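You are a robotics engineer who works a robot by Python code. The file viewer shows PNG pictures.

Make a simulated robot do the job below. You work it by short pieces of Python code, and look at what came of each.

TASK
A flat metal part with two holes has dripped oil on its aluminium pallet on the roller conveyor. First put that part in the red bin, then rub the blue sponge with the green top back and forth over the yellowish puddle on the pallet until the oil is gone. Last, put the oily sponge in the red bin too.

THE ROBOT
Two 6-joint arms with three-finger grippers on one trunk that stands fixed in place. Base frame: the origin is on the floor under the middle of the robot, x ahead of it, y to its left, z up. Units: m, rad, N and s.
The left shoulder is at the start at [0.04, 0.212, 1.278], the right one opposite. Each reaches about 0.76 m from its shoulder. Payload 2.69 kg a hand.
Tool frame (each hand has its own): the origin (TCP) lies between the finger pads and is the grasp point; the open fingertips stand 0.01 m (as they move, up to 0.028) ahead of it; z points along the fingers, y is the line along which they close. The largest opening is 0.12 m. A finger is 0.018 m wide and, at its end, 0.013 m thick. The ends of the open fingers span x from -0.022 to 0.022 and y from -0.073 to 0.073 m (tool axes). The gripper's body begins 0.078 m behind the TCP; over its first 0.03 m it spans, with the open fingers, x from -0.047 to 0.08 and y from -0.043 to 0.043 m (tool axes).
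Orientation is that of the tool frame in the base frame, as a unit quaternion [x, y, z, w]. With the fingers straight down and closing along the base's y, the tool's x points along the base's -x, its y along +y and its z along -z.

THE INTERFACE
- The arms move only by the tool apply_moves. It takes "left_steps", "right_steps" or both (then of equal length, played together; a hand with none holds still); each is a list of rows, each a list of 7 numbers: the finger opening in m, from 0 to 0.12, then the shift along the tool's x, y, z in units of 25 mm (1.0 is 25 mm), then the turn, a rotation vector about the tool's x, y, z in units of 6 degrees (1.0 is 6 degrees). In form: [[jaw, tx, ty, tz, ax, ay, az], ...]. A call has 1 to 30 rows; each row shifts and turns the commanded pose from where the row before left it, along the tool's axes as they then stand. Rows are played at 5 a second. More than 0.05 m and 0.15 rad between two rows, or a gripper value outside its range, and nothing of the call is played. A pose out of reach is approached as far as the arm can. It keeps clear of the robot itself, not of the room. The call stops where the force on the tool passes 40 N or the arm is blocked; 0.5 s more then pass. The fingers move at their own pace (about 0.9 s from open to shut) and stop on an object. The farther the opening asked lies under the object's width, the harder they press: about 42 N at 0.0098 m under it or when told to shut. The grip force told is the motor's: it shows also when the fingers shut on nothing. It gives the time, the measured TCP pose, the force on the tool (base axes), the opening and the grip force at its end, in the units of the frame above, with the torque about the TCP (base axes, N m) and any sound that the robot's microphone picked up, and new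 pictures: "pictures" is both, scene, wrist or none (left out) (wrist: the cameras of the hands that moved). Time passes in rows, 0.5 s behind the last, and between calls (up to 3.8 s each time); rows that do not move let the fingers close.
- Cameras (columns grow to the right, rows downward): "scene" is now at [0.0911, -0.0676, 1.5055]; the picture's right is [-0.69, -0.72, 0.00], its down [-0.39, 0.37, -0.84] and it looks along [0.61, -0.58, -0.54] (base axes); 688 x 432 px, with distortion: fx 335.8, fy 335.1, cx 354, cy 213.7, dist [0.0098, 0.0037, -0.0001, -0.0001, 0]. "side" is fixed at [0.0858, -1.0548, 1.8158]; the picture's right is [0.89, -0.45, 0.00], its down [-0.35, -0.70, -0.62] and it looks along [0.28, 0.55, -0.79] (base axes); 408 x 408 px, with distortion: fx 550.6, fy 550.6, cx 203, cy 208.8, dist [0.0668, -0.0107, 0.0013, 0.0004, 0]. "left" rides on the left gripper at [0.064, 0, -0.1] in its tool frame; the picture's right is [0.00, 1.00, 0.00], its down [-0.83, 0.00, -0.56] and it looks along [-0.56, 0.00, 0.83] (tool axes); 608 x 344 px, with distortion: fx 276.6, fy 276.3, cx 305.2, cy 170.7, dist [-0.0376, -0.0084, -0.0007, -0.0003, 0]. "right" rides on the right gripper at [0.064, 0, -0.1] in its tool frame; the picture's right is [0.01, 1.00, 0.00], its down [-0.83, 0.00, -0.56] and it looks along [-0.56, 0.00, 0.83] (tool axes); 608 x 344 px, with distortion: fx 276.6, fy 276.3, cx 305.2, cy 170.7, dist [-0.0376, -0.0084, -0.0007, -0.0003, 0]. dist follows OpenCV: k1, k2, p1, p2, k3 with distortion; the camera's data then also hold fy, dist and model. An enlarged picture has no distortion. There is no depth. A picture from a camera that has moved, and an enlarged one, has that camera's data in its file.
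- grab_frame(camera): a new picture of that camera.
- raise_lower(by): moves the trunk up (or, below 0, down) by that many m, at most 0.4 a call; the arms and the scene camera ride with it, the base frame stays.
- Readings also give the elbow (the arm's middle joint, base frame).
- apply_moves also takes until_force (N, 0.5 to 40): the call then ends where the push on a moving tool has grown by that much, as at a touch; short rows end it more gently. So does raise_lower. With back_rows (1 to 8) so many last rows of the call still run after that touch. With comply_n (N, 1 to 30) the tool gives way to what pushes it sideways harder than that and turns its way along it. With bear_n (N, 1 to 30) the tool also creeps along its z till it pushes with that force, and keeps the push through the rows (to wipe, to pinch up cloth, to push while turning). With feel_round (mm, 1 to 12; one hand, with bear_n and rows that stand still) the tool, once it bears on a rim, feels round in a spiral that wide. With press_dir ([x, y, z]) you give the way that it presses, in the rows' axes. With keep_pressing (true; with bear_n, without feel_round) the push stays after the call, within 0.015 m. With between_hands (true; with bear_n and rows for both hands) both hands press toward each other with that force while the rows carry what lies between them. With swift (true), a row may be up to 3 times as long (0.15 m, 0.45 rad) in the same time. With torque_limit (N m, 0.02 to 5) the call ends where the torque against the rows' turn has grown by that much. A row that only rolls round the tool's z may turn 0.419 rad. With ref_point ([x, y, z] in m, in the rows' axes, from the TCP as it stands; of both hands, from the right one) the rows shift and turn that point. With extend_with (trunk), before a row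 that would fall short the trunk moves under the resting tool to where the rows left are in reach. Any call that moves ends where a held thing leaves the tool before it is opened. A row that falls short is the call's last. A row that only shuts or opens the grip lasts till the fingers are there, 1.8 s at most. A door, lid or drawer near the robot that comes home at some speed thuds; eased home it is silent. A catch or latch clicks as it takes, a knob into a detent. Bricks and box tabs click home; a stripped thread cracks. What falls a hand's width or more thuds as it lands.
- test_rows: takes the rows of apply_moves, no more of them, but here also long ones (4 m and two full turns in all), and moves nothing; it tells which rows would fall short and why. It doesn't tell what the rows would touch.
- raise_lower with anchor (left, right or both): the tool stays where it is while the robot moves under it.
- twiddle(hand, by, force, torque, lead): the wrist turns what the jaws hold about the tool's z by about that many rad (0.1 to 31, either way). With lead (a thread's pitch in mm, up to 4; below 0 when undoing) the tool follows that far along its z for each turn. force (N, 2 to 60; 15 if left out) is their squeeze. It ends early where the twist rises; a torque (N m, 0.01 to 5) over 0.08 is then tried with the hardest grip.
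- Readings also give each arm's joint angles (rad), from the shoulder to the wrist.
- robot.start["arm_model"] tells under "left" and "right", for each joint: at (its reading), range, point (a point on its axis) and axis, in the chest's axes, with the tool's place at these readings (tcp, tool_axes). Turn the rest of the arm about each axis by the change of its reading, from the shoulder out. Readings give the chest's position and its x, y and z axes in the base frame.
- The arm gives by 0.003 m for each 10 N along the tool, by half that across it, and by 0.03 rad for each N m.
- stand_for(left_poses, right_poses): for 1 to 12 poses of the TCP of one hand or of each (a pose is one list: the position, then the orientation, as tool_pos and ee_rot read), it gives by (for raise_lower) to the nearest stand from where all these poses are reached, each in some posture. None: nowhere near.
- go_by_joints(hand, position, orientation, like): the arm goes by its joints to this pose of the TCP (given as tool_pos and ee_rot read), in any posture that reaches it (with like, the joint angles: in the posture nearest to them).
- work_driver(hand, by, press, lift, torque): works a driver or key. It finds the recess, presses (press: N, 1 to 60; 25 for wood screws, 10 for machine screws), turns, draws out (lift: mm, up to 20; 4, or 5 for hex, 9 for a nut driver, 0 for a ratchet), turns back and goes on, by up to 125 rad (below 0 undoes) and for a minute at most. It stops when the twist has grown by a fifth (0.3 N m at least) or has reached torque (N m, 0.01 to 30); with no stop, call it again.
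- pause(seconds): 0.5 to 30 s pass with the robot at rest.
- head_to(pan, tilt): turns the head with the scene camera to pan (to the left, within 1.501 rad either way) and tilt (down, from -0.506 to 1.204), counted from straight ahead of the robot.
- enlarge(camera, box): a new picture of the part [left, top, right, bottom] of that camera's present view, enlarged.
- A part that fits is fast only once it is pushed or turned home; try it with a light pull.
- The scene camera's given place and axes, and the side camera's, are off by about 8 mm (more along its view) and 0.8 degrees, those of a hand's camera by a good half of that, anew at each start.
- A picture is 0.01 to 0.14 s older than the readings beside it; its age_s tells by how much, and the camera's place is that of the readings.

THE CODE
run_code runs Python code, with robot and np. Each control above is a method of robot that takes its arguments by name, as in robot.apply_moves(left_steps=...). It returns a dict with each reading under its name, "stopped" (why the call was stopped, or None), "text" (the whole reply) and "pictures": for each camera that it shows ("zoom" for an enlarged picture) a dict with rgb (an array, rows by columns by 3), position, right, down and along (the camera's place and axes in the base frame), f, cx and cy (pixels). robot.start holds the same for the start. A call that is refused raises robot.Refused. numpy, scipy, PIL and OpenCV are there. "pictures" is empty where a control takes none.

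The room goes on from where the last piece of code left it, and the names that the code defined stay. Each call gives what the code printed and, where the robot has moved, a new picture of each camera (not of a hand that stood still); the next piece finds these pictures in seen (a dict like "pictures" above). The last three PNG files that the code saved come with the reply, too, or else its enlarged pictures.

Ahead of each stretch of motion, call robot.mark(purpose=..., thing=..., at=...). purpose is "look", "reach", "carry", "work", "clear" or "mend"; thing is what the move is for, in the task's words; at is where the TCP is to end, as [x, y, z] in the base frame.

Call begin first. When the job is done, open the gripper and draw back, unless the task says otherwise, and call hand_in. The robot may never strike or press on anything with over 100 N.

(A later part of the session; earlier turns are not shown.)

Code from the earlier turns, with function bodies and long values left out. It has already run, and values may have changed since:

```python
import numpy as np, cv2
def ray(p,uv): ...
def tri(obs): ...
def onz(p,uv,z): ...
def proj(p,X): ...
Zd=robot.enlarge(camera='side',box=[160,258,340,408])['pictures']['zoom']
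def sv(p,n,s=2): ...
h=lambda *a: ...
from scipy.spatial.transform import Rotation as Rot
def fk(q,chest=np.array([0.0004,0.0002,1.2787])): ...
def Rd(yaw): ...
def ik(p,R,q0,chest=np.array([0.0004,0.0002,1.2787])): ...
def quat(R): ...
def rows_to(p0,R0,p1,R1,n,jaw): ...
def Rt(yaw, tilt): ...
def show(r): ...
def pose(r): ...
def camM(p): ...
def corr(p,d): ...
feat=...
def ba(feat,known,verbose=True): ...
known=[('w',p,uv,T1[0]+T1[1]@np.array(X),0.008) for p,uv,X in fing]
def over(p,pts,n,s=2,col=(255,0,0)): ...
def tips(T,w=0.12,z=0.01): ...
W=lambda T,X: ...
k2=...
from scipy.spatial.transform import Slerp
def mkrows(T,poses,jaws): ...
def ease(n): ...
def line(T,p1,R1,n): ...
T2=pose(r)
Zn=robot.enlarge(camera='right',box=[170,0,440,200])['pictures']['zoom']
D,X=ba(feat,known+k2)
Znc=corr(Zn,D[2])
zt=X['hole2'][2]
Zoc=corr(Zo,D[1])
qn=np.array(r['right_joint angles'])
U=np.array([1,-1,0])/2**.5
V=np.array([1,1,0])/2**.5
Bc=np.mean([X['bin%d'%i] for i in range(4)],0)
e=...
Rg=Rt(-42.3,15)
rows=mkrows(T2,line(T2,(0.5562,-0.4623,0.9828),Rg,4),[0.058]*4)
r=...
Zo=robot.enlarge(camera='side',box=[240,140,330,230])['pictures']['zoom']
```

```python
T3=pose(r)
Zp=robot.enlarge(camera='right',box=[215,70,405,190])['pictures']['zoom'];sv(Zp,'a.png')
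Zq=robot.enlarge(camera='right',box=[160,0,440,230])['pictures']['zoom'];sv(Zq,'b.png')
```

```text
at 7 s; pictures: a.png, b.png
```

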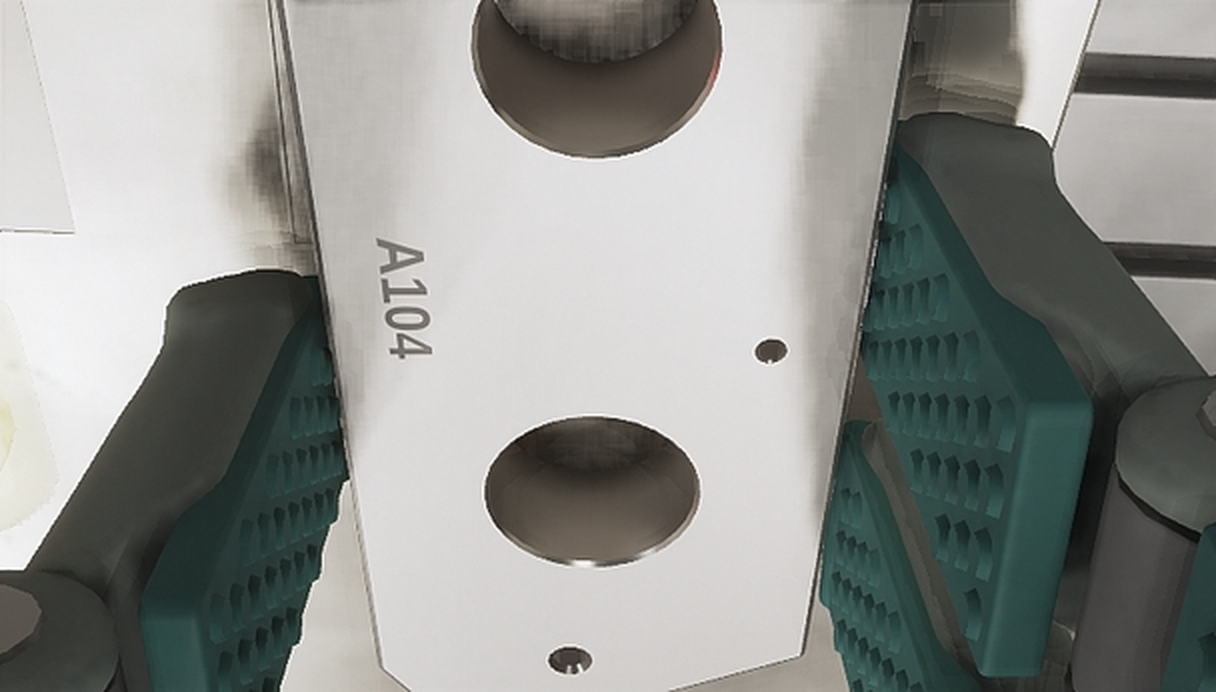

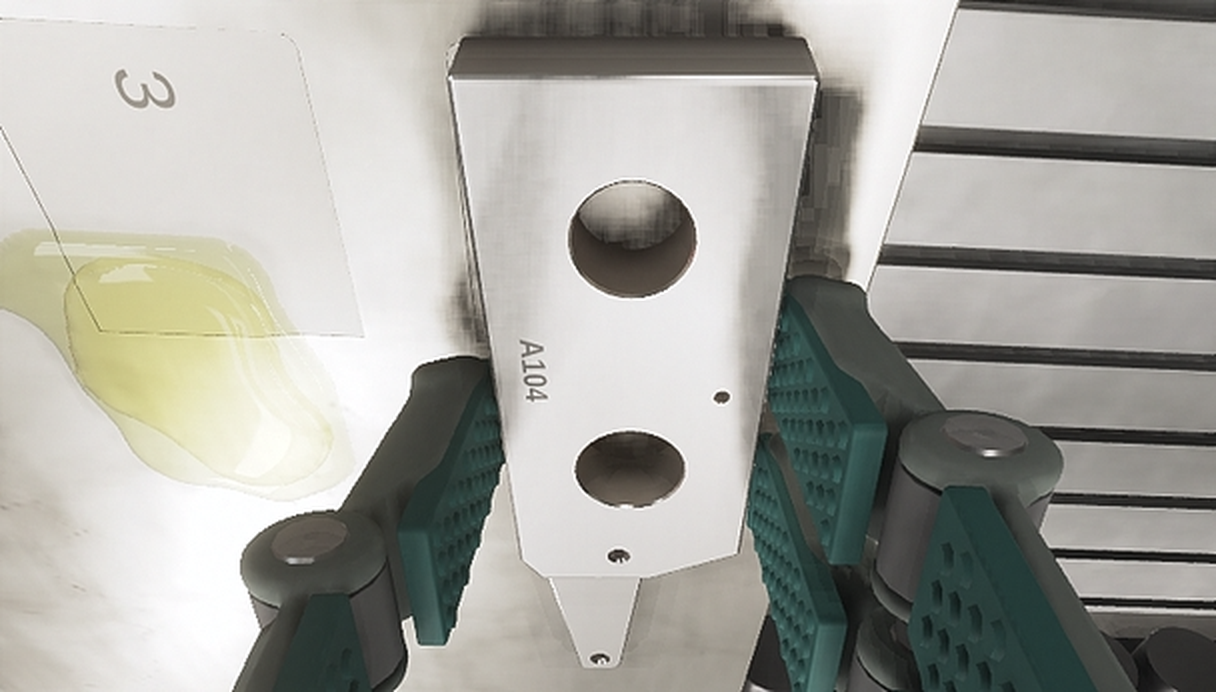

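```python
for k,uv in [('hole1',h(632,239)),('hole2',h(630,469)),('small',h(618.5,556)),('tiny',h(722,397)),('tip',h(599.5,659)),('l3fr',h(101,331)),('l3fl',h(364,337))]:
    feat[k].append(('w',Zq,uv))
D,X=ba(feat,known+k2)
Zqc=corr(Zq,D[2])
def intool(p,uv,y,T):
    o,d=ray(p,uv);o=T[1].T@(o-T[0]);d=T[1].T@d;return o+d*(y-o[1])/d[1]
for a,b in [((448,78),(819,78)),((522,560),(738,553)),((459,38),(808,37))]:
    L=intool(Zqc,h(*a),-0.021,T3);Rr=intool(Zqc,h(*b),0.021,T3);print(L,Rr,W(T3,(L+Rr)/2))
print([ (T3[1].T@(X[k]-T3[0])) for k in ['hole1','hole2']])
```

```text
cost 91.91153263021305 214
[[ 0.0011 -0.0037 -0.0087  0.0087  0.0084 -0.0041]
 [-0.0007 -0.0009  0.0033  0.0072 -0.0019 -0.0078]
 [-0.0012  0.0008  0.0057  0.0021 -0.0093 -0.0082]]
hole1 [ 0.5362 -0.4449  0.9593]
hole2 [ 0.5678 -0.4735  0.9606]
small [ 0.5835 -0.4904  0.9615]
tiny [ 0.5654 -0.4519  0.9605]
tip [ 0.6133 -0.5238  0.9574]
l3fr [ 0.4946 -0.522   0.9519]
l3fl [ 0.524  -0.4931  0.9497]
l3nr [ 0.4644 -0.4908  0.9499]
l3nl [ 0.4931 -0.4618  0.9496]
spur [ 0.4745 -0.5306  0.9523]
phole [ 0.4889 -0.6868  0.9509]
screw [ 0.6052 -0.6522  0.9461]
sp0 [ 0.4864 -0.5842  0.9818]
sp1 [ 0.4407 -0.6297  0.9825]
sp2 [ 0.3742 -0.5621  0.9804]
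sp3 [ 0.4186 -0.5179  0.9815]
bin0 [ 0.4518 -0.7532  1.0274]
bin1 [ 0.3413 -0.8654  1.0274]
bin2 [ 0.1956 -0.718   1.0263]
bin3 [ 0.3058 -0.6068  1.0268]
[-0.7 -0.1 -0.9 -0.8 -0.5 -0.6 -0.7 -1.1  3.  -1.   2.8 -1.4  0.3 -0.4
  0.3 -0.6  0.3 -0.3  0.3 -0.6  1.   0.3  0.5  0.3 -0.4  0.8  0.7  0.1
 -0.2  0.9 -0.5 -0.5 -0.4 -0.9 -0.4 -0.2]
[ 0.0538 -0.021  -0.0018] [0.0524 0.021  0.0184] [ 0.5215 -0.4285  0.9622]
[-0.0256 -0.021   0.0221] [-0.0365  0.021   0.0401] [ 0.5858 -0.4874  0.9619]
[ 0.0569 -0.021   0.0062] [0.0562 0.021  0.029 ] [ 0.5208 -0.4279  0.9523]
[array([ 0.0327, -0.0021,  0.0167]), array([-0.0088, -0.0019,  0.0265])]
at 7 s; pictures: none, as the robot has not moved
```

```python
def bez(T,ctrl,R1,n,rs=(0,1)):
    Pn=np.array([T[0]]+[np.array(c,float) for c in ctrl]);from math import comb
    k=len(Pn)-1;tt=np.linspace(0,1,400)
    C=sum(comb(k,i)*(tt**i*(1-tt)**(k-i))[:,None]*Pn[i] for i in range(k+1))
    L=np.r_[0,np.cumsum(np.linalg.norm(np.diff(C,axis=0),axis=1))];L/=L[-1]
    sl=Slerp([0,1],Rot.from_matrix([T[1],R1]))
    return [(np.array([np.interp(s,L,C[:,j]) for j in range(3)]),sl(float(np.clip((s-rs[0])/(rs[1]-rs[0]),0,1))).as_matrix()) for s in ease(n)]
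Bc=np.mean([X['bin%d'%i] for i in range(4)],0)
pb=Bc-0.027*U-0.012*V;pb[2]=1.075;print(pb)
ps=bez(T3,[T3[0]+[0,0,0.09],(0.52,-0.50,1.11),(0.36,-0.645,1.115),pb+[0,0,0.035],pb],Rt(-45,15),18,(0.15,0.9))
for p,_ in ps: print(p,round((p-Bc)@V,3))
rows=mkrows(T3,ps,[0.028]*len(ps))
t=robot.test_rows(right_steps=rows)['text'];print(t)
if t.startswith('every'):
    robot.mark(purpose='carry',thing='flat metal part with two holes',at=[pb[0],pb[1],0.987])
    r=robot.apply_moves(right_steps=rows,pictures='both');show(r)
```

```text
[ 0.2961 -0.7252  1.075 ]
[ 0.5575 -0.462   0.9947] 0.359
[ 0.5561 -0.4634  1.0096] 0.357
[ 0.552  -0.4674  1.0279] 0.351
[ 0.5431 -0.476   1.0471] 0.339
[ 0.5287 -0.4898  1.0641] 0.319
[ 0.51   -0.5077  1.0775] 0.293
[ 0.4886 -0.5283  1.0874] 0.263
[ 0.4656 -0.5505  1.0947] 0.231
[ 0.4419 -0.5737  1.0998] 0.198
[ 0.4181 -0.5971  1.1031] 0.165
[ 0.3949 -0.6203  1.1048] 0.132
[ 0.3729 -0.6425  1.1052] 0.101
[ 0.3526 -0.6634  1.1043] 0.072
[ 0.3346 -0.6824  1.102 ] 0.046
[ 0.3191 -0.699   1.0983] 0.023
[ 0.3069 -0.7127  1.0928] 0.005
[ 0.2986 -0.7222  1.0848] -0.008
[ 0.2961 -0.7252  1.075 ] -0.012
every row is in reach
stopped stopped in row 10 (right hand): the held thing left the tool; the commanded pose is now the measured one
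  clock 9.2
  right_tool_pos [0.458, -0.5542, 1.0962]
  right_ee_rot [0.363, 0.922, -0.047, 0.127]
  right_force [0.0, 0.4, -0.3]
  right_torque [0.0, 0.02, -0.01]
  right_gripper_width 0.028
  right_gripper_force 0.1
  right_joint angles [0.991, 0.799, 0.0, 1.108, 0.412, -1.929, 0.305]
  right_elbow [0.225, -0.4239, 1.1916]
  chest position [0.0013, 0.0009, 1.279]
at 9 s; pictures: scene, right, side
```

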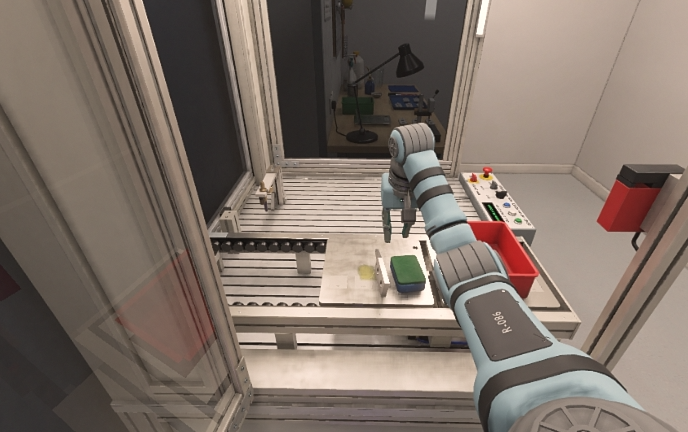

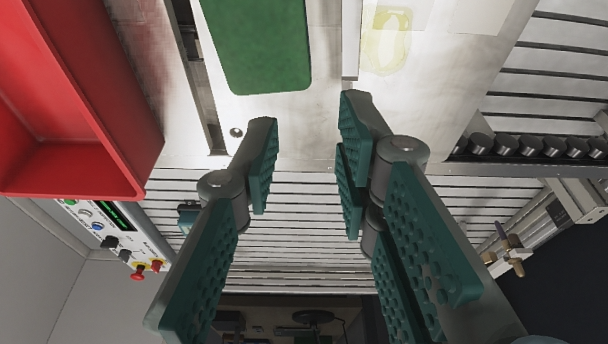

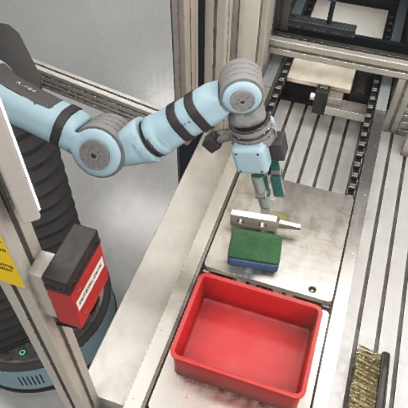

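```python
print(r['text'])
T4=pose(r)
Zr=robot.enlarge(camera='side',box=[215,185,315,285])['pictures']['zoom'];sv(Zr,'a.png')
Zs=robot.enlarge(camera='scene',box=[335,235,445,305])['pictures']['zoom'];sv(Zs,'b.png')
Zt=robot.enlarge(camera='right',box=[190,0,450,147])['pictures']['zoom'];sv(Zt,'c.png')
```

```text
clock: 9.2
left_tool_pos: [0.0522, 0.2696, 0.5985]
left_ee_rot: [0.015, 0.998, 0.037, 0.05]
left_force: [0.0, 0.3, -0.2]
left_torque: [-0.05, 0.03, 0.03]
left_gripper_width: 0.1201
left_gripper_force: 0.0
left_joint angles: [-0.583, 0.101, 0.0, 1.251, 0.01, -0.569, 0.024]
left_elbow: [-0.0935, 0.2413, 1.0213]
right_tool_pos: [0.458, -0.5542, 1.0962]
right_ee_rot: [0.363, 0.922, -0.047, 0.127]
right_force: [0.0, 0.4, -0.3]
right_torque: [0.0, 0.02, -0.01]
right_gripper_width: 0.028
right_gripper_force: 0.1
right_joint angles: [0.991, 0.799, 0.0, 1.108, 0.412, -1.929, 0.305]
right_elbow: [0.225, -0.4239, 1.1916]
right joints allow a turn about the tool's z of: [2.618, -3.316]
trunk travel left (down, up): [-0.406, 0.091]
chest position: [0.0013, 0.0009, 1.279]
chest axes: [[1.0, 0.0001, -0.0015], [-0.0001, 1.0, -0.0011], [0.0015, 0.0011, 1.0]]
head pan, tilt: [-0.761, 0.572]
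stopped in row 10 (right hand): the held thing left the tool; the commanded pose is now the measured one
at 10 s; pictures: a.png, b.png, c.png
```

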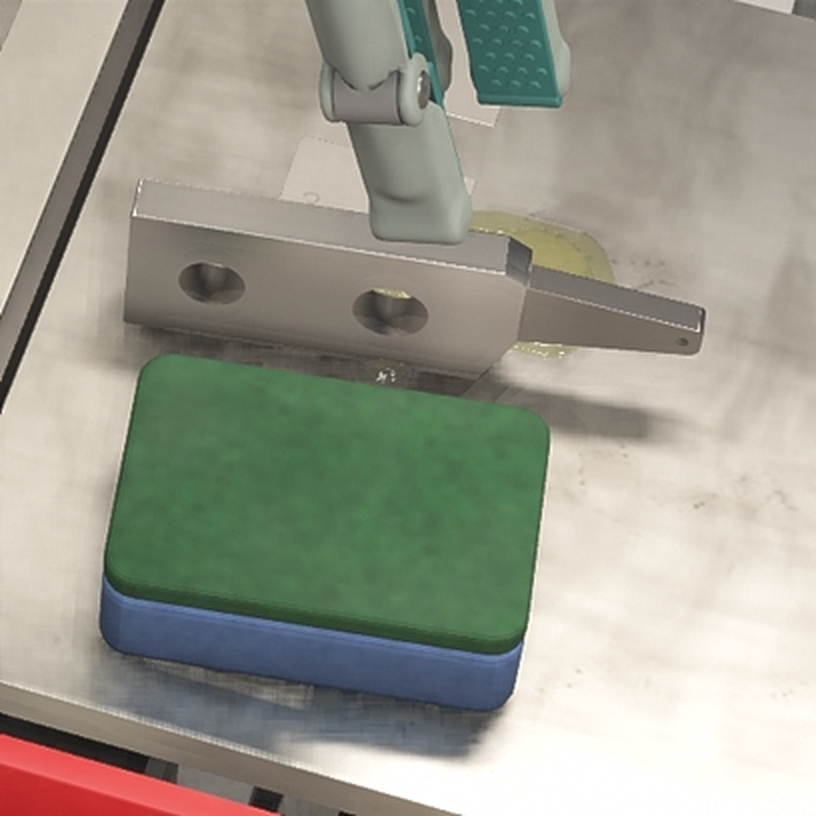

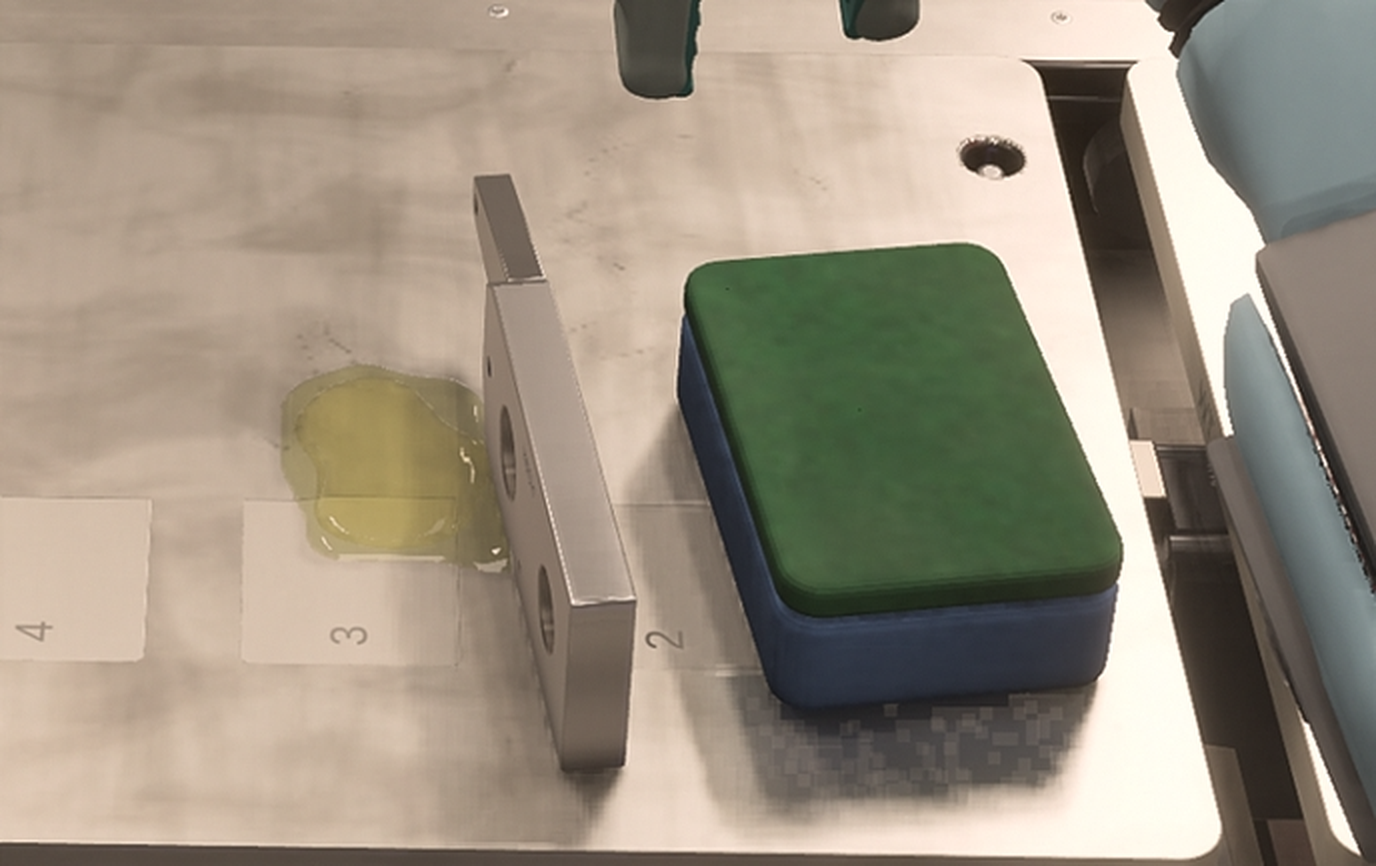

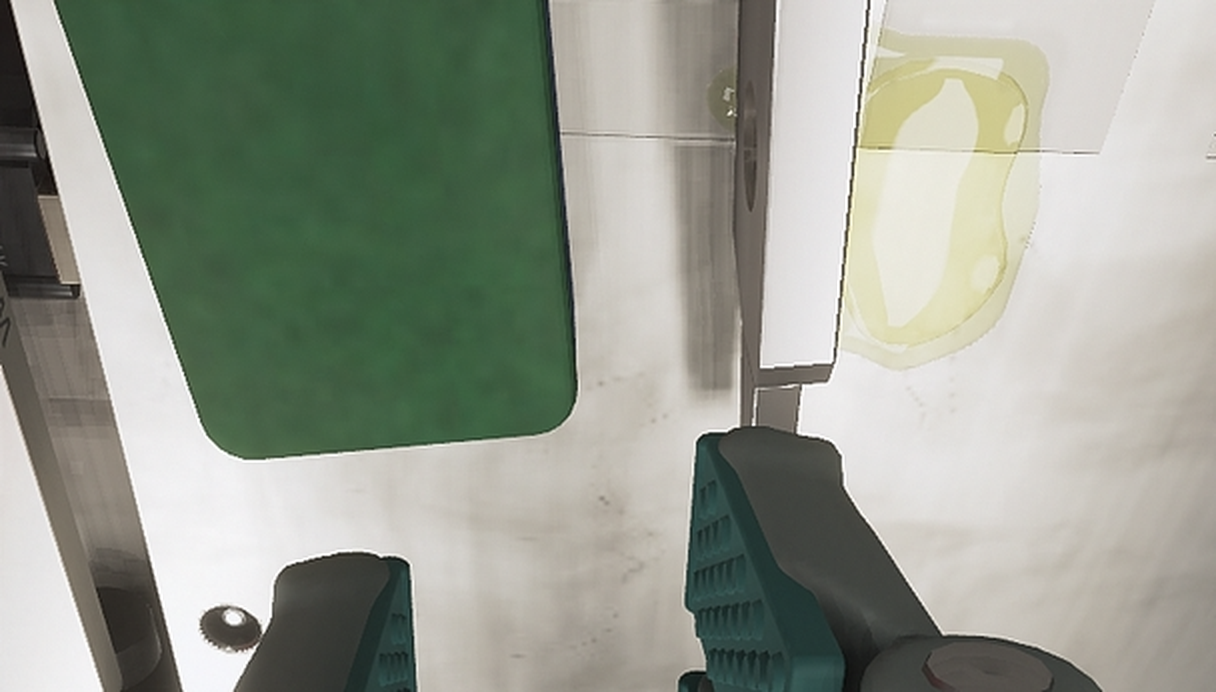

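```python
for k in ['hole1','hole2','small','tiny','tip']: feat[k]=feat[k][:-1]
feat['l3fr']=feat['l3fr'][:-1];feat['l3fl']=feat['l3fl'][:-1]
feat['l3fl'].append(('w',Zt,h(1100,153)))
feat['phole'].append(('w',Zt,h(231,627)))
feat['nl']=[('c',Zs,h(570,603)),('s',Zr,h(138,180))]
feat['nr']=[('c',Zs,h(636,600)),('s',Zr,h(133,216))]
feat['fl']=[('c',Zs,h(490,287)),('s',Zr,h(508,236)),('w',Zt,h(834,362))]
feat['fr']=[('c',Zs,h(547,283)),('s',Zr,h(503,272)),('w',Zt,h(759,369))]
feat['nrb']=[('c',Zs,h(625,766)),('s',Zr,h(124,322))]
feat['tipr']=[('c',Zs,h(510,175)),('s',Zr,h(700,331))]
feat['spb0']=[('c',Zs,h(677,264)),('s',Zr,h(554,409)),('w',Zt,h(576,431))]
feat['spb1']=[('c',Zs,h(993,240)),('s',Zr,h(522,645)),('w',Zt,h(214,463))]
feat['spb2']=[('c',Zs,h(1131,572)),('s',Zr,h(100,583))]
feat['spb3']=[('c',Zs,h(788,597)),('s',Zr,h(142,350))]
D,X=ba(feat,known+k2)
a=(X['nl']+X['nr'])/2;b=(X['fl']+X['fr'])/2;d=b-a;yaw=np.degrees(np.arctan2(d[1],d[0]));print(a,b,yaw,np.linalg.norm(d))
n=np.array([-d[1],d[0],0]);n/=np.linalg.norm(n)
print([(X['spb%d'%i]-a)@n for i in range(4)])
```

```text
cost 49.22292206801652 252
[[ 0.0006 -0.0023 -0.0071  0.0098  0.0092  0.0019]
 [-0.0037 -0.0015  0.0016  0.006   0.0017 -0.0074]
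 [ 0.     -0.0003  0.0081 -0.0026 -0.0138 -0.0026]]
hole1 [ 0.5379 -0.4453  0.9587]
hole2 [ 0.5697 -0.4744  0.9588]
small [ 0.5855 -0.4916  0.9594]
tiny [ 0.5674 -0.453   0.9587]
tip [ 0.6154 -0.5254  0.9551]
l3fr [ 0.4966 -0.5227  0.9494]
l3fl [ 0.5256 -0.4927  0.9491]
l3nr [ 0.466  -0.4909  0.9482]
l3nl [ 0.4949 -0.4621  0.9481]
spur [ 0.4762 -0.5309  0.9501]
phole [ 0.4895 -0.6867  0.9491]
screw [ 0.6061 -0.6534  0.9448]
sp0 [ 0.4874 -0.5845  0.98  ]
sp1 [ 0.4414 -0.6299  0.9803]
sp2 [ 0.3753 -0.5616  0.9781]
sp3 [ 0.4199 -0.5177  0.9796]
bin0 [ 0.4524 -0.7537  1.0251]
bin1 [ 0.3416 -0.8658  1.0241]
bin2 [ 0.1957 -0.7173  1.023 ]
bin3 [ 0.3064 -0.6063  1.0244]
nl [ 0.4341 -0.4845  0.9898]
nr [ 0.4271 -0.4937  0.9896]
fl [ 0.5031 -0.5377  0.9901]
fr [ 0.496  -0.5469  0.9902]
nrb [ 0.4268 -0.4937  0.9485]
tipr [ 0.5329 -0.5756  0.9805]
spb0 [ 0.4901 -0.5796  0.9798]
spb1 [ 0.4512 -0.6307  0.9797]
spb2 [ 0.3763 -0.5742  0.9779]
spb3 [ 0.4148 -0.5224  0.9795]
[ 0.1 -0.7 -0.2 -0.9  0.1 -0.6 -0.1 -0.7  0.9 -0.5  1.1 -0.6 -0.4 -0.7
 -0.5 -0.8 -0.5 -0.6 -0.4 -0.9  0.5  0.1  0.   0.  -0.6  0.7  0.5  0.
 -0.4  0.9 -0.5 -0.4 -0.4 -0.8 -0.4 -0.1]
[ 0.4306 -0.4891  0.9897] [ 0.4996 -0.5423  0.9901] -37.653886190058365 0.08708185528278073
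[np.float64(-0.03531526694493227), np.float64(-0.09952416370843754), np.float64(-0.10052179496327973), np.float64(-0.03603757835408858)]
at 10 s; pictures: none, as the robot has not moved
```

```python
ax=d/np.linalg.norm(d);g=a+0.0465*ax;g[2]=0.992;print(g)
robot.mark(purpose='mend',thing='flat metal part with two holes',at=list(g))
Rg=Rt(yaw,15)
pre=g+[0,0,0.042]
ps=bez(T4,[(g[0],g[1],1.075),pre],Rg,6)
r=robot.apply_moves(right_steps=mkrows(T4,ps,[0.032]*6),pictures='wrist');show(r)
T5=pose(r)
Zt2=robot.enlarge(camera='right',box=[170,0,440,200])['pictures']['zoom']
over(corr(Zt2,D[2]),[X[k] for k in['nl','nr','fl','fr','tipr','spb0']],'a.png')
print([(T5[1].T@(X[k]-T5[0])) for k in['nl','nr','fl','fr']])
```

```text
[ 0.4674 -0.5175  0.992 ]
stopped None
  clock 11.3
  right_tool_pos [0.4674, -0.5181, 1.0328]
  right_ee_rot [0.319, 0.939, -0.041, 0.125]
  right_force [-0.1, 0.3, -0.5]
  right_torque [0.02, 0.01, 0.0]
  right_gripper_width 0.032
  right_gripper_force 0.1
  right_joint angles [0.796, 0.74, 0.0, 1.218, 0.473, -1.841, 0.346]
  right_elbow [0.2131, -0.4104, 1.1472]
  chest position [0.0001, 0.0001, 1.2798]
[array([0.0564, 0.0063, 0.0293]), array([ 0.0564, -0.0053,  0.0295]), array([-0.0277,  0.0061,  0.0518]), array([-0.0278, -0.0055,  0.0516])]
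at 11 s; pictures: scene, right, side, a.png
```

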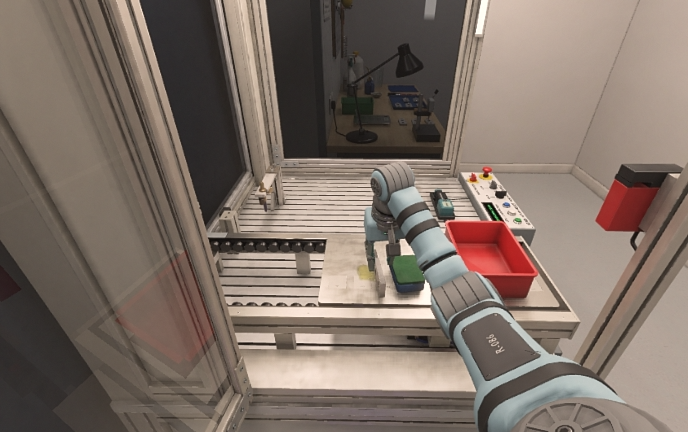

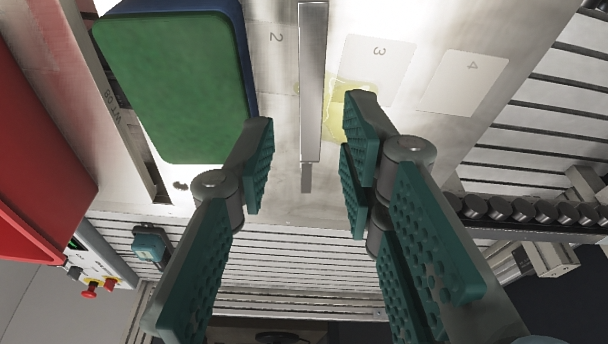

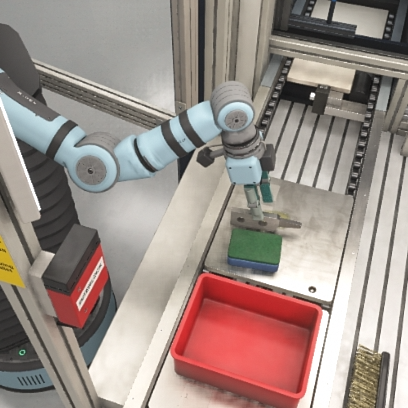

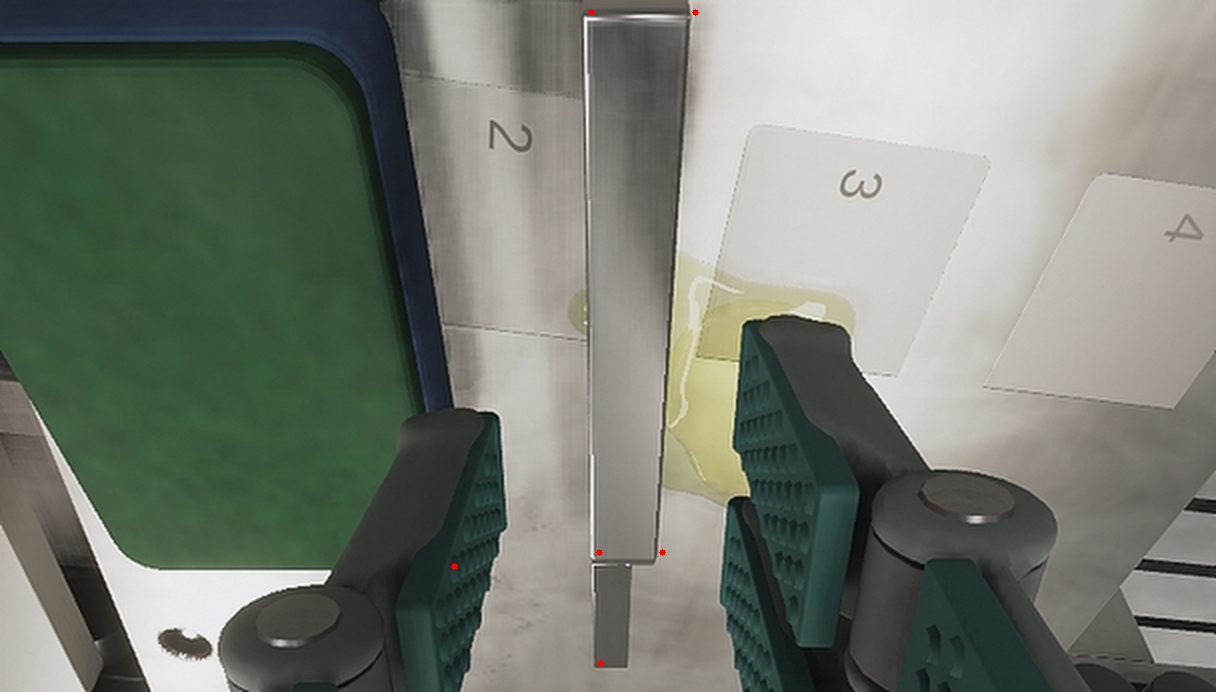

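```python
g2=np.array([0.4674,-0.5178,0.9912])
r=robot.apply_moves(right_steps=mkrows(T5,line(T5,g2,T5[1],4),[0.032,0.032,0.028,0.028]),pictures='none');show(r)
r=robot.apply_moves(right_steps=[[0.0,0,0,0,0,0,0]],pictures='wrist');show(r)
T6=pose(r)
Zo=robot.enlarge(camera='side',box=[215,180,315,280])['pictures']['zoom'];sv(Zo,'b.png')
def Rr(yaw,tilt,roll): return Rot.from_euler('z',yaw,degrees=True).as_matrix()@Rot.from_euler('x',-roll,degrees=True).as_matrix()@Rot.from_euler('y',-tilt,degrees=True).as_matrix()@np.diag([-1.,1,-1])
```

```text
stopped None
  clock 12.6
  right_tool_pos [0.4675, -0.5174, 0.9921]
  right_ee_rot [0.319, 0.939, -0.042, 0.122]
  right_force [-0.3, -0.5, -0.9]
  right_torque [0.01, -0.01, 0.02]
  right_gripper_width 0.0281
  right_gripper_force 0.0
  right_joint angles [0.724, 0.723, 0.0, 1.171, 0.475, -1.728, 0.346]
  right_elbow [0.2019, -0.4073, 1.1348]
  chest position [0.0002, 0.0003, 1.2798]
stopped None
  clock 13.3
  right_tool_pos [0.4667, -0.52, 0.992]
  right_ee_rot [0.318, 0.939, -0.041, 0.123]
  right_force [0.3, 1.3, 1.1]
  right_torque [0.01, 0.05, 0.06]
  right_gripper_width 0.012
  right_gripper_force 41.7
  right_joint angles [0.726, 0.723, 0.0, 1.169, 0.475, -1.73, 0.344]
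  right_elbow [0.2083, -0.4032, 1.1348]
  chest position [0.0001, 0.0004, 1.2798]
at 13 s; pictures: scene, right, side, b.png
```

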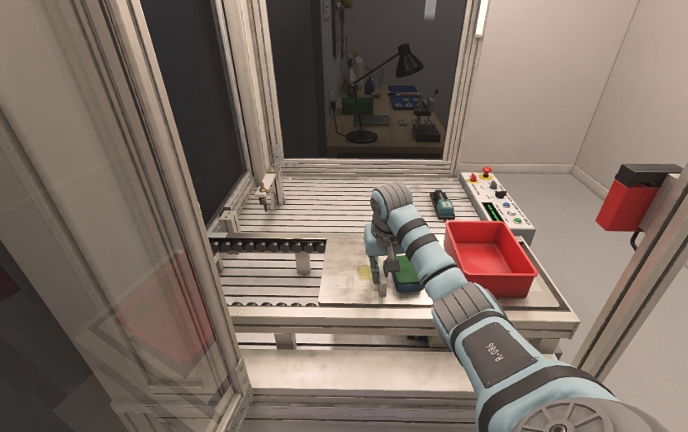

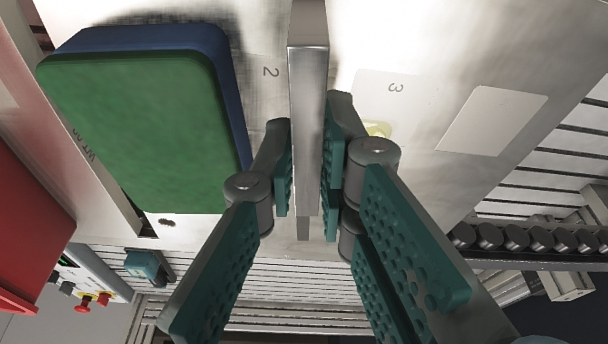

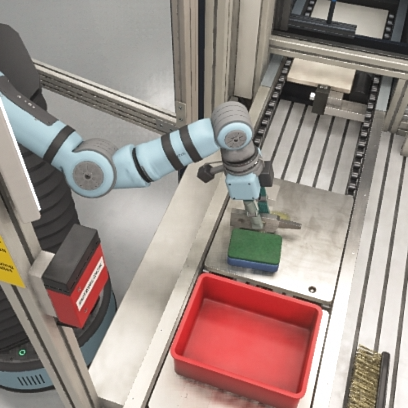

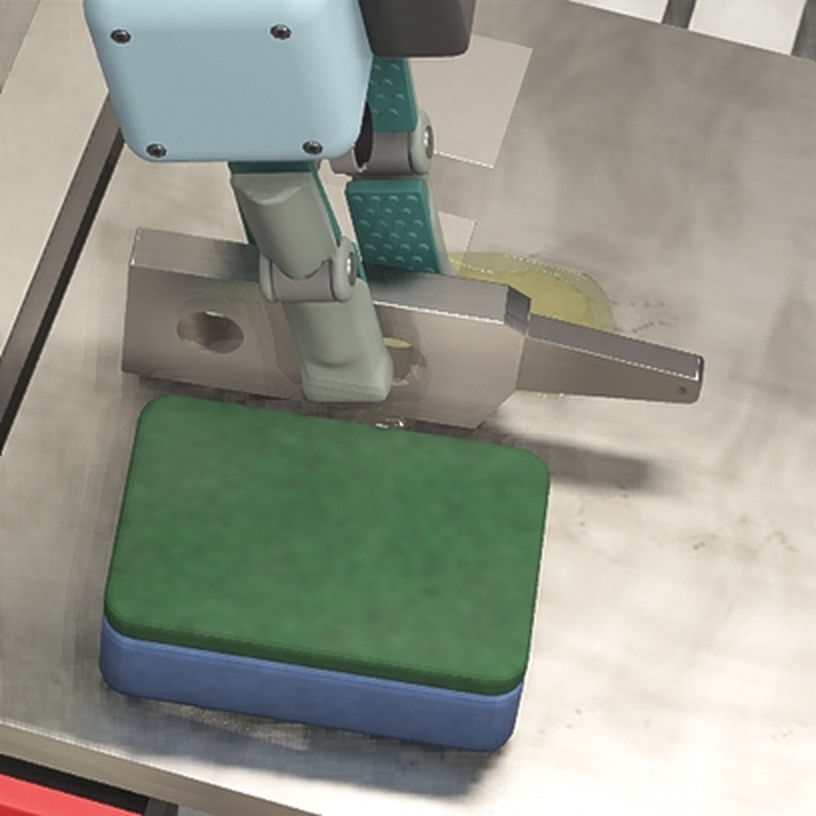

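```python
Bc=np.mean([X['bin%d'%i] for i in range(4)],0)
Zdc=corr(Zd,D[1])
for nm,uv,z in [('floor',(200,275),.951),('floor',(688,415),.951),('in',(205,172),1.024),('in',(722,318),1.024),('in',(632,706),1.024),('in',(62,520),1.024),('out',(70,612),.949),('out',(608,785),.949)]:
    x=onz(Zdc,h(*uv),z)-Bc;print(nm,round(x@U,4),round(x@V,4))
Rb=Rr(-45,15,22)
pf=Bc-0.025*U-0.021*V;pf[2]=0.9936
pb=pf+0.012*V;pb[2]=1.07;print(pf,pb)
ps=bez(T6,[T6[0]+[0,0,0.10],(0.45,-0.54,1.125),(0.35,-0.67,1.135),pb+[0,0,0.04]+0.008*V,pb],Rb,18,(0.2,0.95))
for p,R in ps: print(p,round((p-Bc)@V,3))
rows=mkrows(T6,ps,[0.0]*len(ps))
t=robot.test_rows(right_steps=rows+mkrows(ps[-1],[(pf,Rb)],[0]))['text'];print(t)
if t.startswith('every'):
    robot.mark(purpose='carry',thing='flat metal part with two holes',at=list(pf))
    r=robot.apply_moves(right_steps=rows,pictures='both');show(r)
```

```text
floor -0.0948 0.0699
floor 0.098 0.0721
in -0.0942 0.0721
in 0.0981 0.0736
in 0.0976 -0.0729
in -0.0967 -0.072
out -0.096 -0.0733
out 0.0998 -0.072
[ 0.2915 -0.7329  0.9936] [ 0.3    -0.7245  1.07  ]
[ 0.4666 -0.5201  1.0007] 0.253
[ 0.4663 -0.5205  1.0129] 0.253
[ 0.4653 -0.5217  1.0283] 0.251
[ 0.4627 -0.5249  1.0464] 0.247
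[ 0.4573 -0.5318  1.0657] 0.238
[ 0.4478 -0.5437  1.0835] 0.223
[ 0.4347 -0.5603  1.0974] 0.202
[ 0.4194 -0.5796  1.107 ] 0.178
[ 0.4029 -0.6003  1.1129] 0.152
[ 0.386  -0.6213  1.1159] 0.125
[ 0.3694 -0.6419  1.1165] 0.098
[ 0.3535 -0.6615  1.1148] 0.073
[ 0.3387 -0.6794  1.111 ] 0.05
[ 0.3256 -0.6951  1.1052] 0.03
[ 0.3147 -0.708   1.0975] 0.013
[ 0.3066 -0.7172  1.0881] 0.001
[ 0.3019 -0.7224  1.0782] -0.006
[ 0.3    -0.7245  1.07  ] -0.009
every row is in reach
stopped None
  clock 17.4
  right_tool_pos [0.2988, -0.7223, 1.0709]
  right_ee_rot [0.352, 0.909, -0.22, 0.044]
  right_force [-0.3, 0.8, -1.5]
  right_torque [-0.01, 0.01, -0.01]
  right_gripper_width 0.012
  right_gripper_force 42.0
  right_joint angles [0.668, 1.166, 0.0, 0.97, 0.454, -1.705, 0.054]
  right_elbow [0.132, -0.4792, 1.2044]
  chest position [0.0003, -0.0001, 1.2798]
at 17 s; pictures: scene, right, side
```

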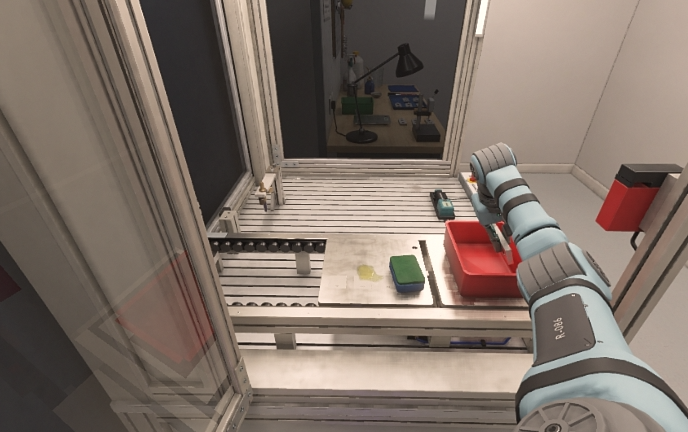

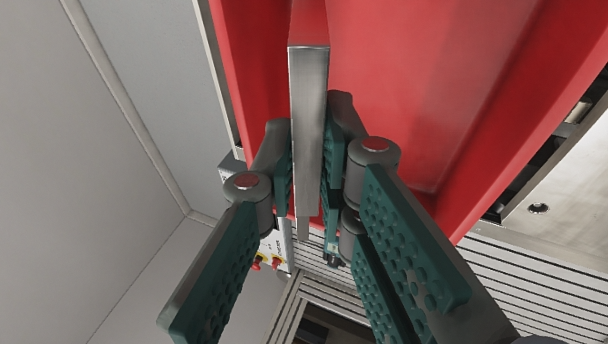

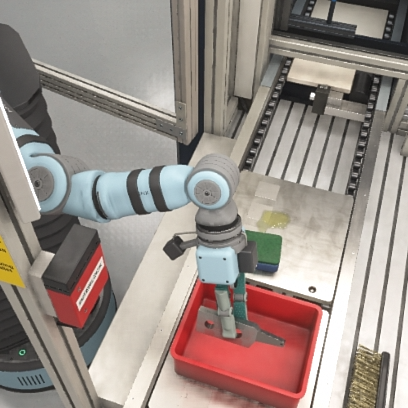

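```python
Zu=robot.enlarge(camera='scene',box=[318,233,440,310])['pictures']['zoom'];sv(Zu,'a.png')
T7=pose(r)
pf=Bc-0.025*U-0.023*V;pf[2]=1.004
r=robot.apply_moves(right_steps=mkrows(T7,line(T7,pf,Rb,5),[0.0]*5),pictures='none');show(r)
T=pose(r)
if r['stopped'] is None:
    r=robot.apply_moves(right_steps=mkrows(T,[(T[0]-[0,0,0.003*(i+1)],T[1]) for i in range(6)],[0.0]*6),until_force=2.5,pictures='wrist');show(r)
Zo=robot.enlarge(camera='side',box=[160,258,340,408])['pictures']['zoom'];sv(Zo,'b.png')
```

```text
stopped None
  clock 19.0
  right_tool_pos [0.2895, -0.7347, 1.0027]
  right_ee_rot [0.349, 0.909, -0.225, 0.047]
  right_force [0.0, 0.0, -1.7]
  right_torque [-0.01, 0.03, 0.01]
  right_gripper_width 0.012
  right_gripper_force 41.7
  right_joint angles [0.513, 1.133, 0.0, 0.866, 0.506, -1.489, 0.087]
  right_elbow [0.1253, -0.4778, 1.1856]
  chest position [0.0003, -0.0, 1.2798]
stopped stopped in row 4 (right hand): the force on the tool changed by as much as was asked; the commanded pose now lies on the row's line, as far along as the tool got
  clock 20.3
  right_tool_pos [0.2903, -0.7364, 0.9962]
  right_ee_rot [0.349, 0.909, -0.225, 0.046]
  right_force [0.3, -0.9, -0.5]
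  right_torque [0.02, 0.01, -0.02]
  right_gripper_width 0.012
  right_gripper_force 41.9
  right_joint angles [0.525, 1.115, 0.0, 0.841, 0.489, -1.471, 0.08]
  right_elbow [0.1274, -0.476, 1.1833]
  chest position [0.0002, -0.0004, 1.2798]
at 20 s; pictures: scene, right, side, a.png, b.png
```

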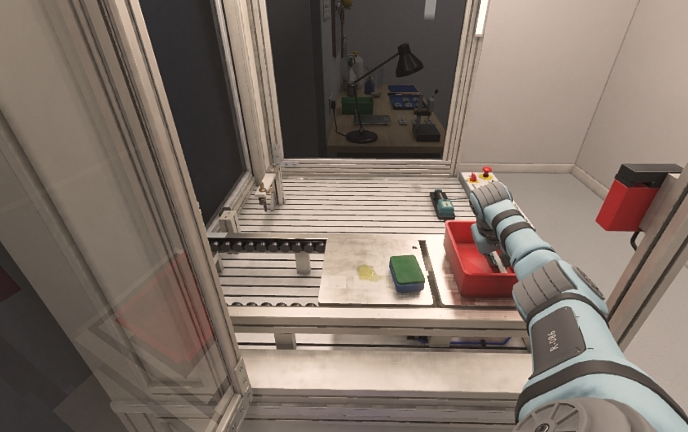

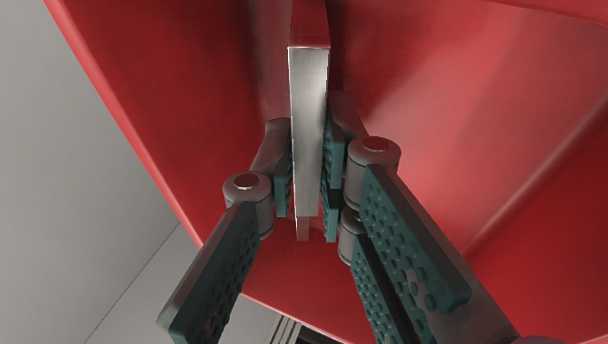

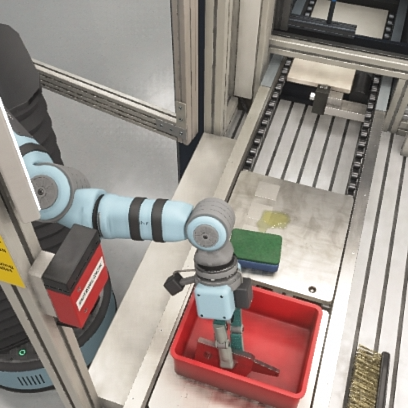

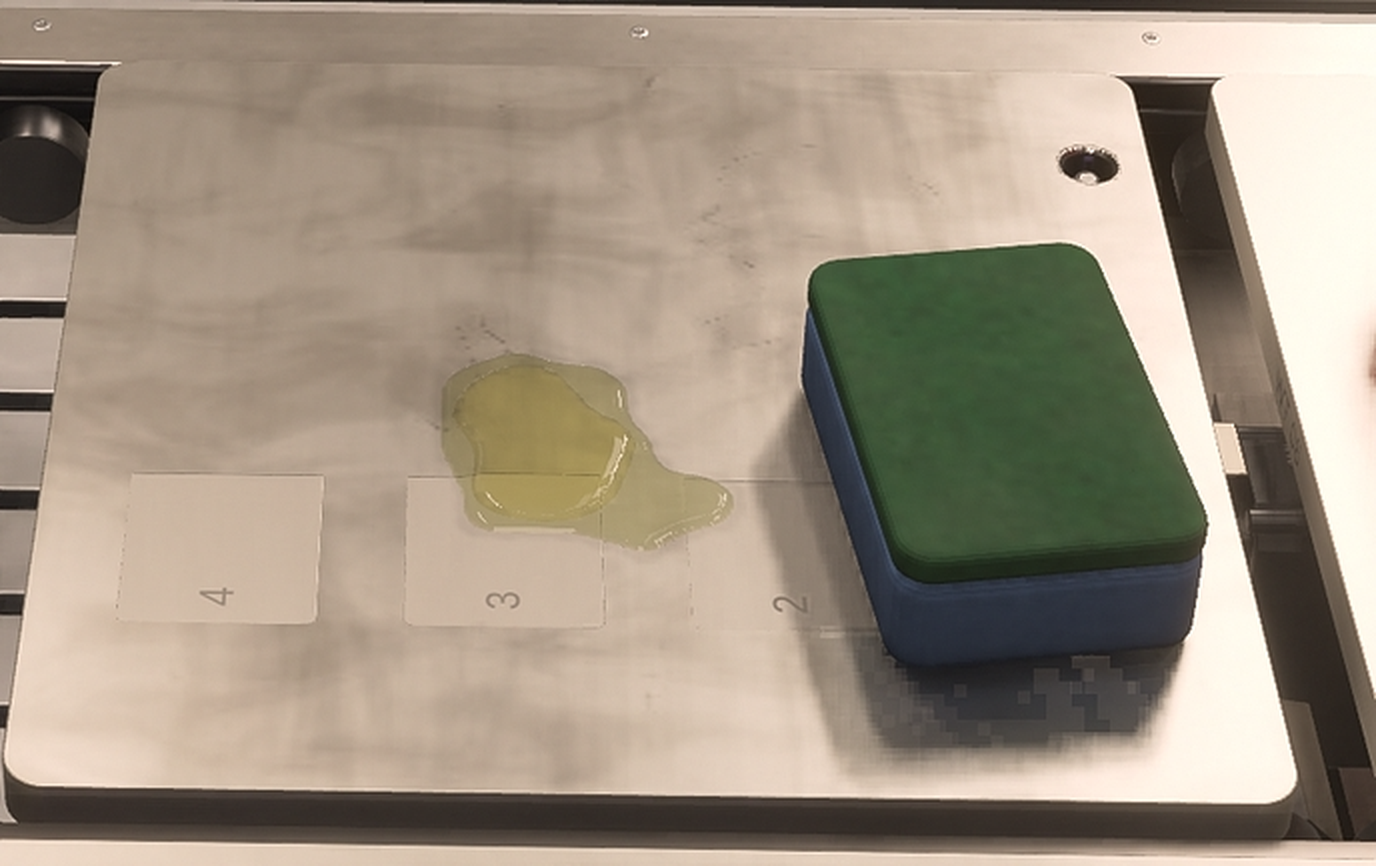

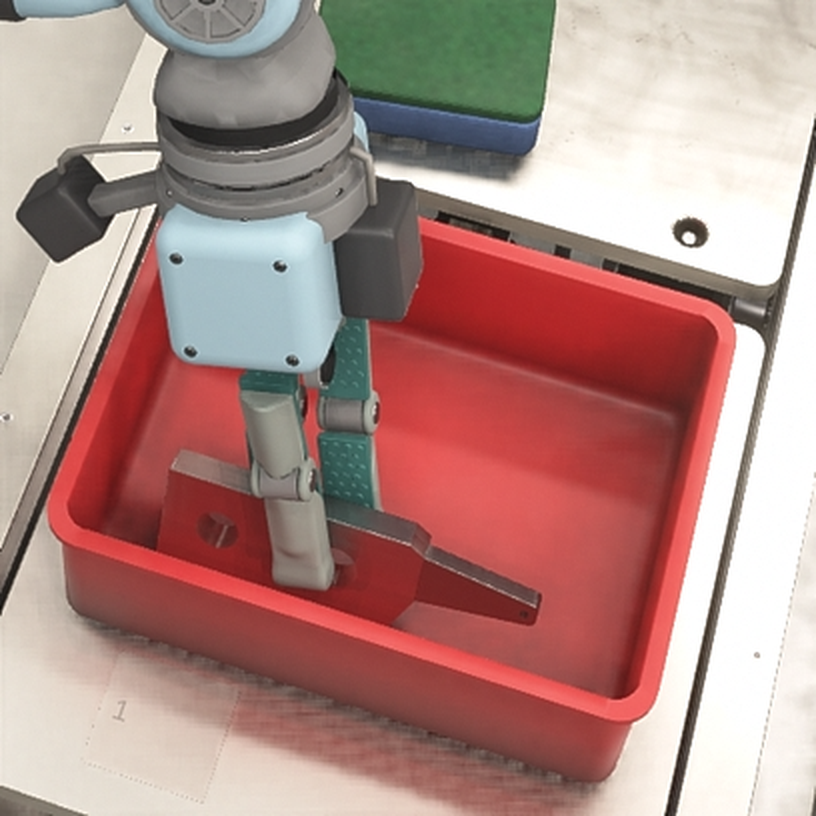

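```python
T8=pose(r)
sp=np.mean([X['spb%d'%i] for i in range(4)],0)
dd=(X['spb0']-X['spb3'])+(X['spb1']-X['spb2']);syaw=np.degrees(np.arctan2(dd[1],dd[0]));sax=dd/np.linalg.norm(dd);print(sp,syaw)
Zuc=corr(Zu,D[0])
O=np.array([onz(Zuc,h(*u),0.949) for u in [(442,390),(443,440),(478,527),(645,550),(733,505),(715,477),(622,380),(518,353)]]);print(O@U,O@V)
print('pallet',[(round(onz(Zuc,h(*u),0.949)@U,3),round(onz(Zuc,h(*u),0.949)@V,3)) for u in [(100,62),(1130,75),(1303,803),(3,785)]])
Z=np.array([0,0,1.])
p=T8[0]
ps=[(p+0.003*V,T8[1]),(p+0.008*V+0.001*Z,T8[1]),(p+0.014*V+0.003*Z,T8[1]),(p+0.021*V+0.008*Z,T8[1]),(p+0.028*V+0.018*Z,T8[1])]
jaws=[0.02,0.028,0.036,0.04,0.04]
Rs=Rt(syaw,18)
pre=sp-0.005*sax;pre[2]=1.035
ps2=bez(ps[-1],[ps[-1][0]+0.09*Z+0.012*V,pre*[1,1,0]+Z*1.13-0.06*V,pre+0.05*Z,pre],Rs,14,(0.15,0.85))
for q_,R in ps2: print(q_,round((q_-Bc)@V,3))
jaws2=[0.04]*4+list(np.linspace(0.05,0.09,5))+[0.09]*5
rows1=mkrows(T8,ps+ps2[:4],jaws+jaws2[:4]);
rowsall=mkrows(T8,ps+ps2,jaws+jaws2)
t=robot.test_rows(right_steps=rowsall)['text'];print(t)
```

```text
[ 0.4331 -0.5767  0.9792] -37.13068276683425
[0.7479 0.7316 0.7045 0.6982 0.7123 0.7209 0.7521 0.7607] [ 0.0161  0.0158  0.0081 -0.0272 -0.0466 -0.0432 -0.0241 -0.0009]
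pallet [(np.float64(0.869), np.float64(0.103)), (np.float64(0.869), np.float64(-0.155)), (np.float64(0.63), np.float64(-0.154)), (np.float64(0.63), np.float64(0.102))]
[ 0.3111 -0.7155  1.0228] 0.005
[ 0.3135 -0.7127  1.0351] 0.009
[ 0.3181 -0.707   1.0501] 0.016
[ 0.3257 -0.6975  1.0661] 0.028
[ 0.3365 -0.6838  1.0806] 0.046
[ 0.3501 -0.6667  1.0918] 0.067
[ 0.3656 -0.6475  1.098 ] 0.092
[ 0.3818 -0.6278  1.0988] 0.117
[ 0.3972 -0.6094  1.0939] 0.141
[ 0.4106 -0.594   1.0838] 0.161
[ 0.4204 -0.583   1.0703] 0.176
[ 0.4262 -0.5767  1.056 ] 0.185
[ 0.4286 -0.5742  1.0437] 0.188
[ 0.4291 -0.5737  1.035 ] 0.189
every row is in reach
at 20 s; pictures: scene, side
```

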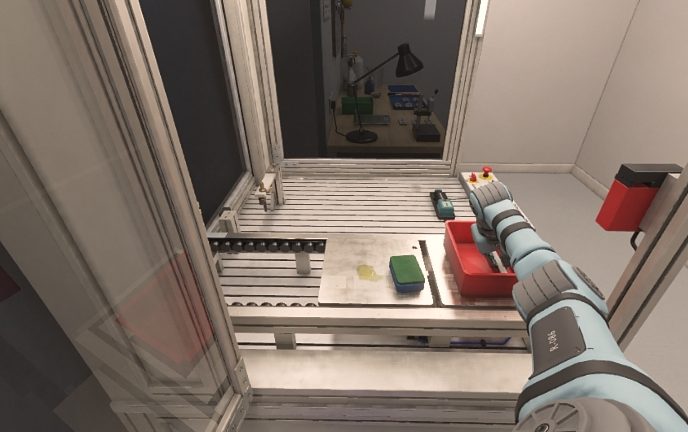

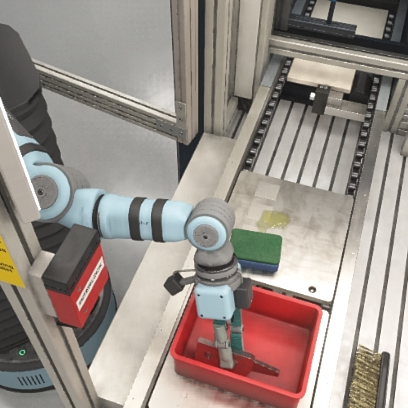

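```python
top=ps[-1][0]+0.075*Z+0.015*V
ps2=line(ps[-1],top,Rr(-43,16,12),4)
robot.mark(purpose='clear',thing='flat metal part with two holes',at=list(top))
r=robot.apply_moves(right_steps=mkrows(T8,ps+ps2,jaws+[0.04]*4),pictures='wrist');show(r)
Zo=robot.enlarge(camera='side',box=[160,258,340,408])['pictures']['zoom'];sv(Zo,'b.png')
```

```text
stopped None
  clock 22.5
  right_tool_pos [0.3214, -0.7013, 1.0899]
  right_ee_rot [0.347, 0.922, -0.147, 0.092]
  right_force [0.1, 0.6, -0.3]
  right_torque [0.0, -0.01, 0.0]
  right_gripper_width 0.0395
  right_gripper_force 0.0
  right_joint angles [0.702, 1.204, 0.0, 1.004, 0.641, -1.723, 0.073]
  right_elbow [0.1286, -0.4846, 1.2149]
  chest position [0.0001, 0.0003, 1.2798]
at 23 s; pictures: scene, right, side, b.png
```

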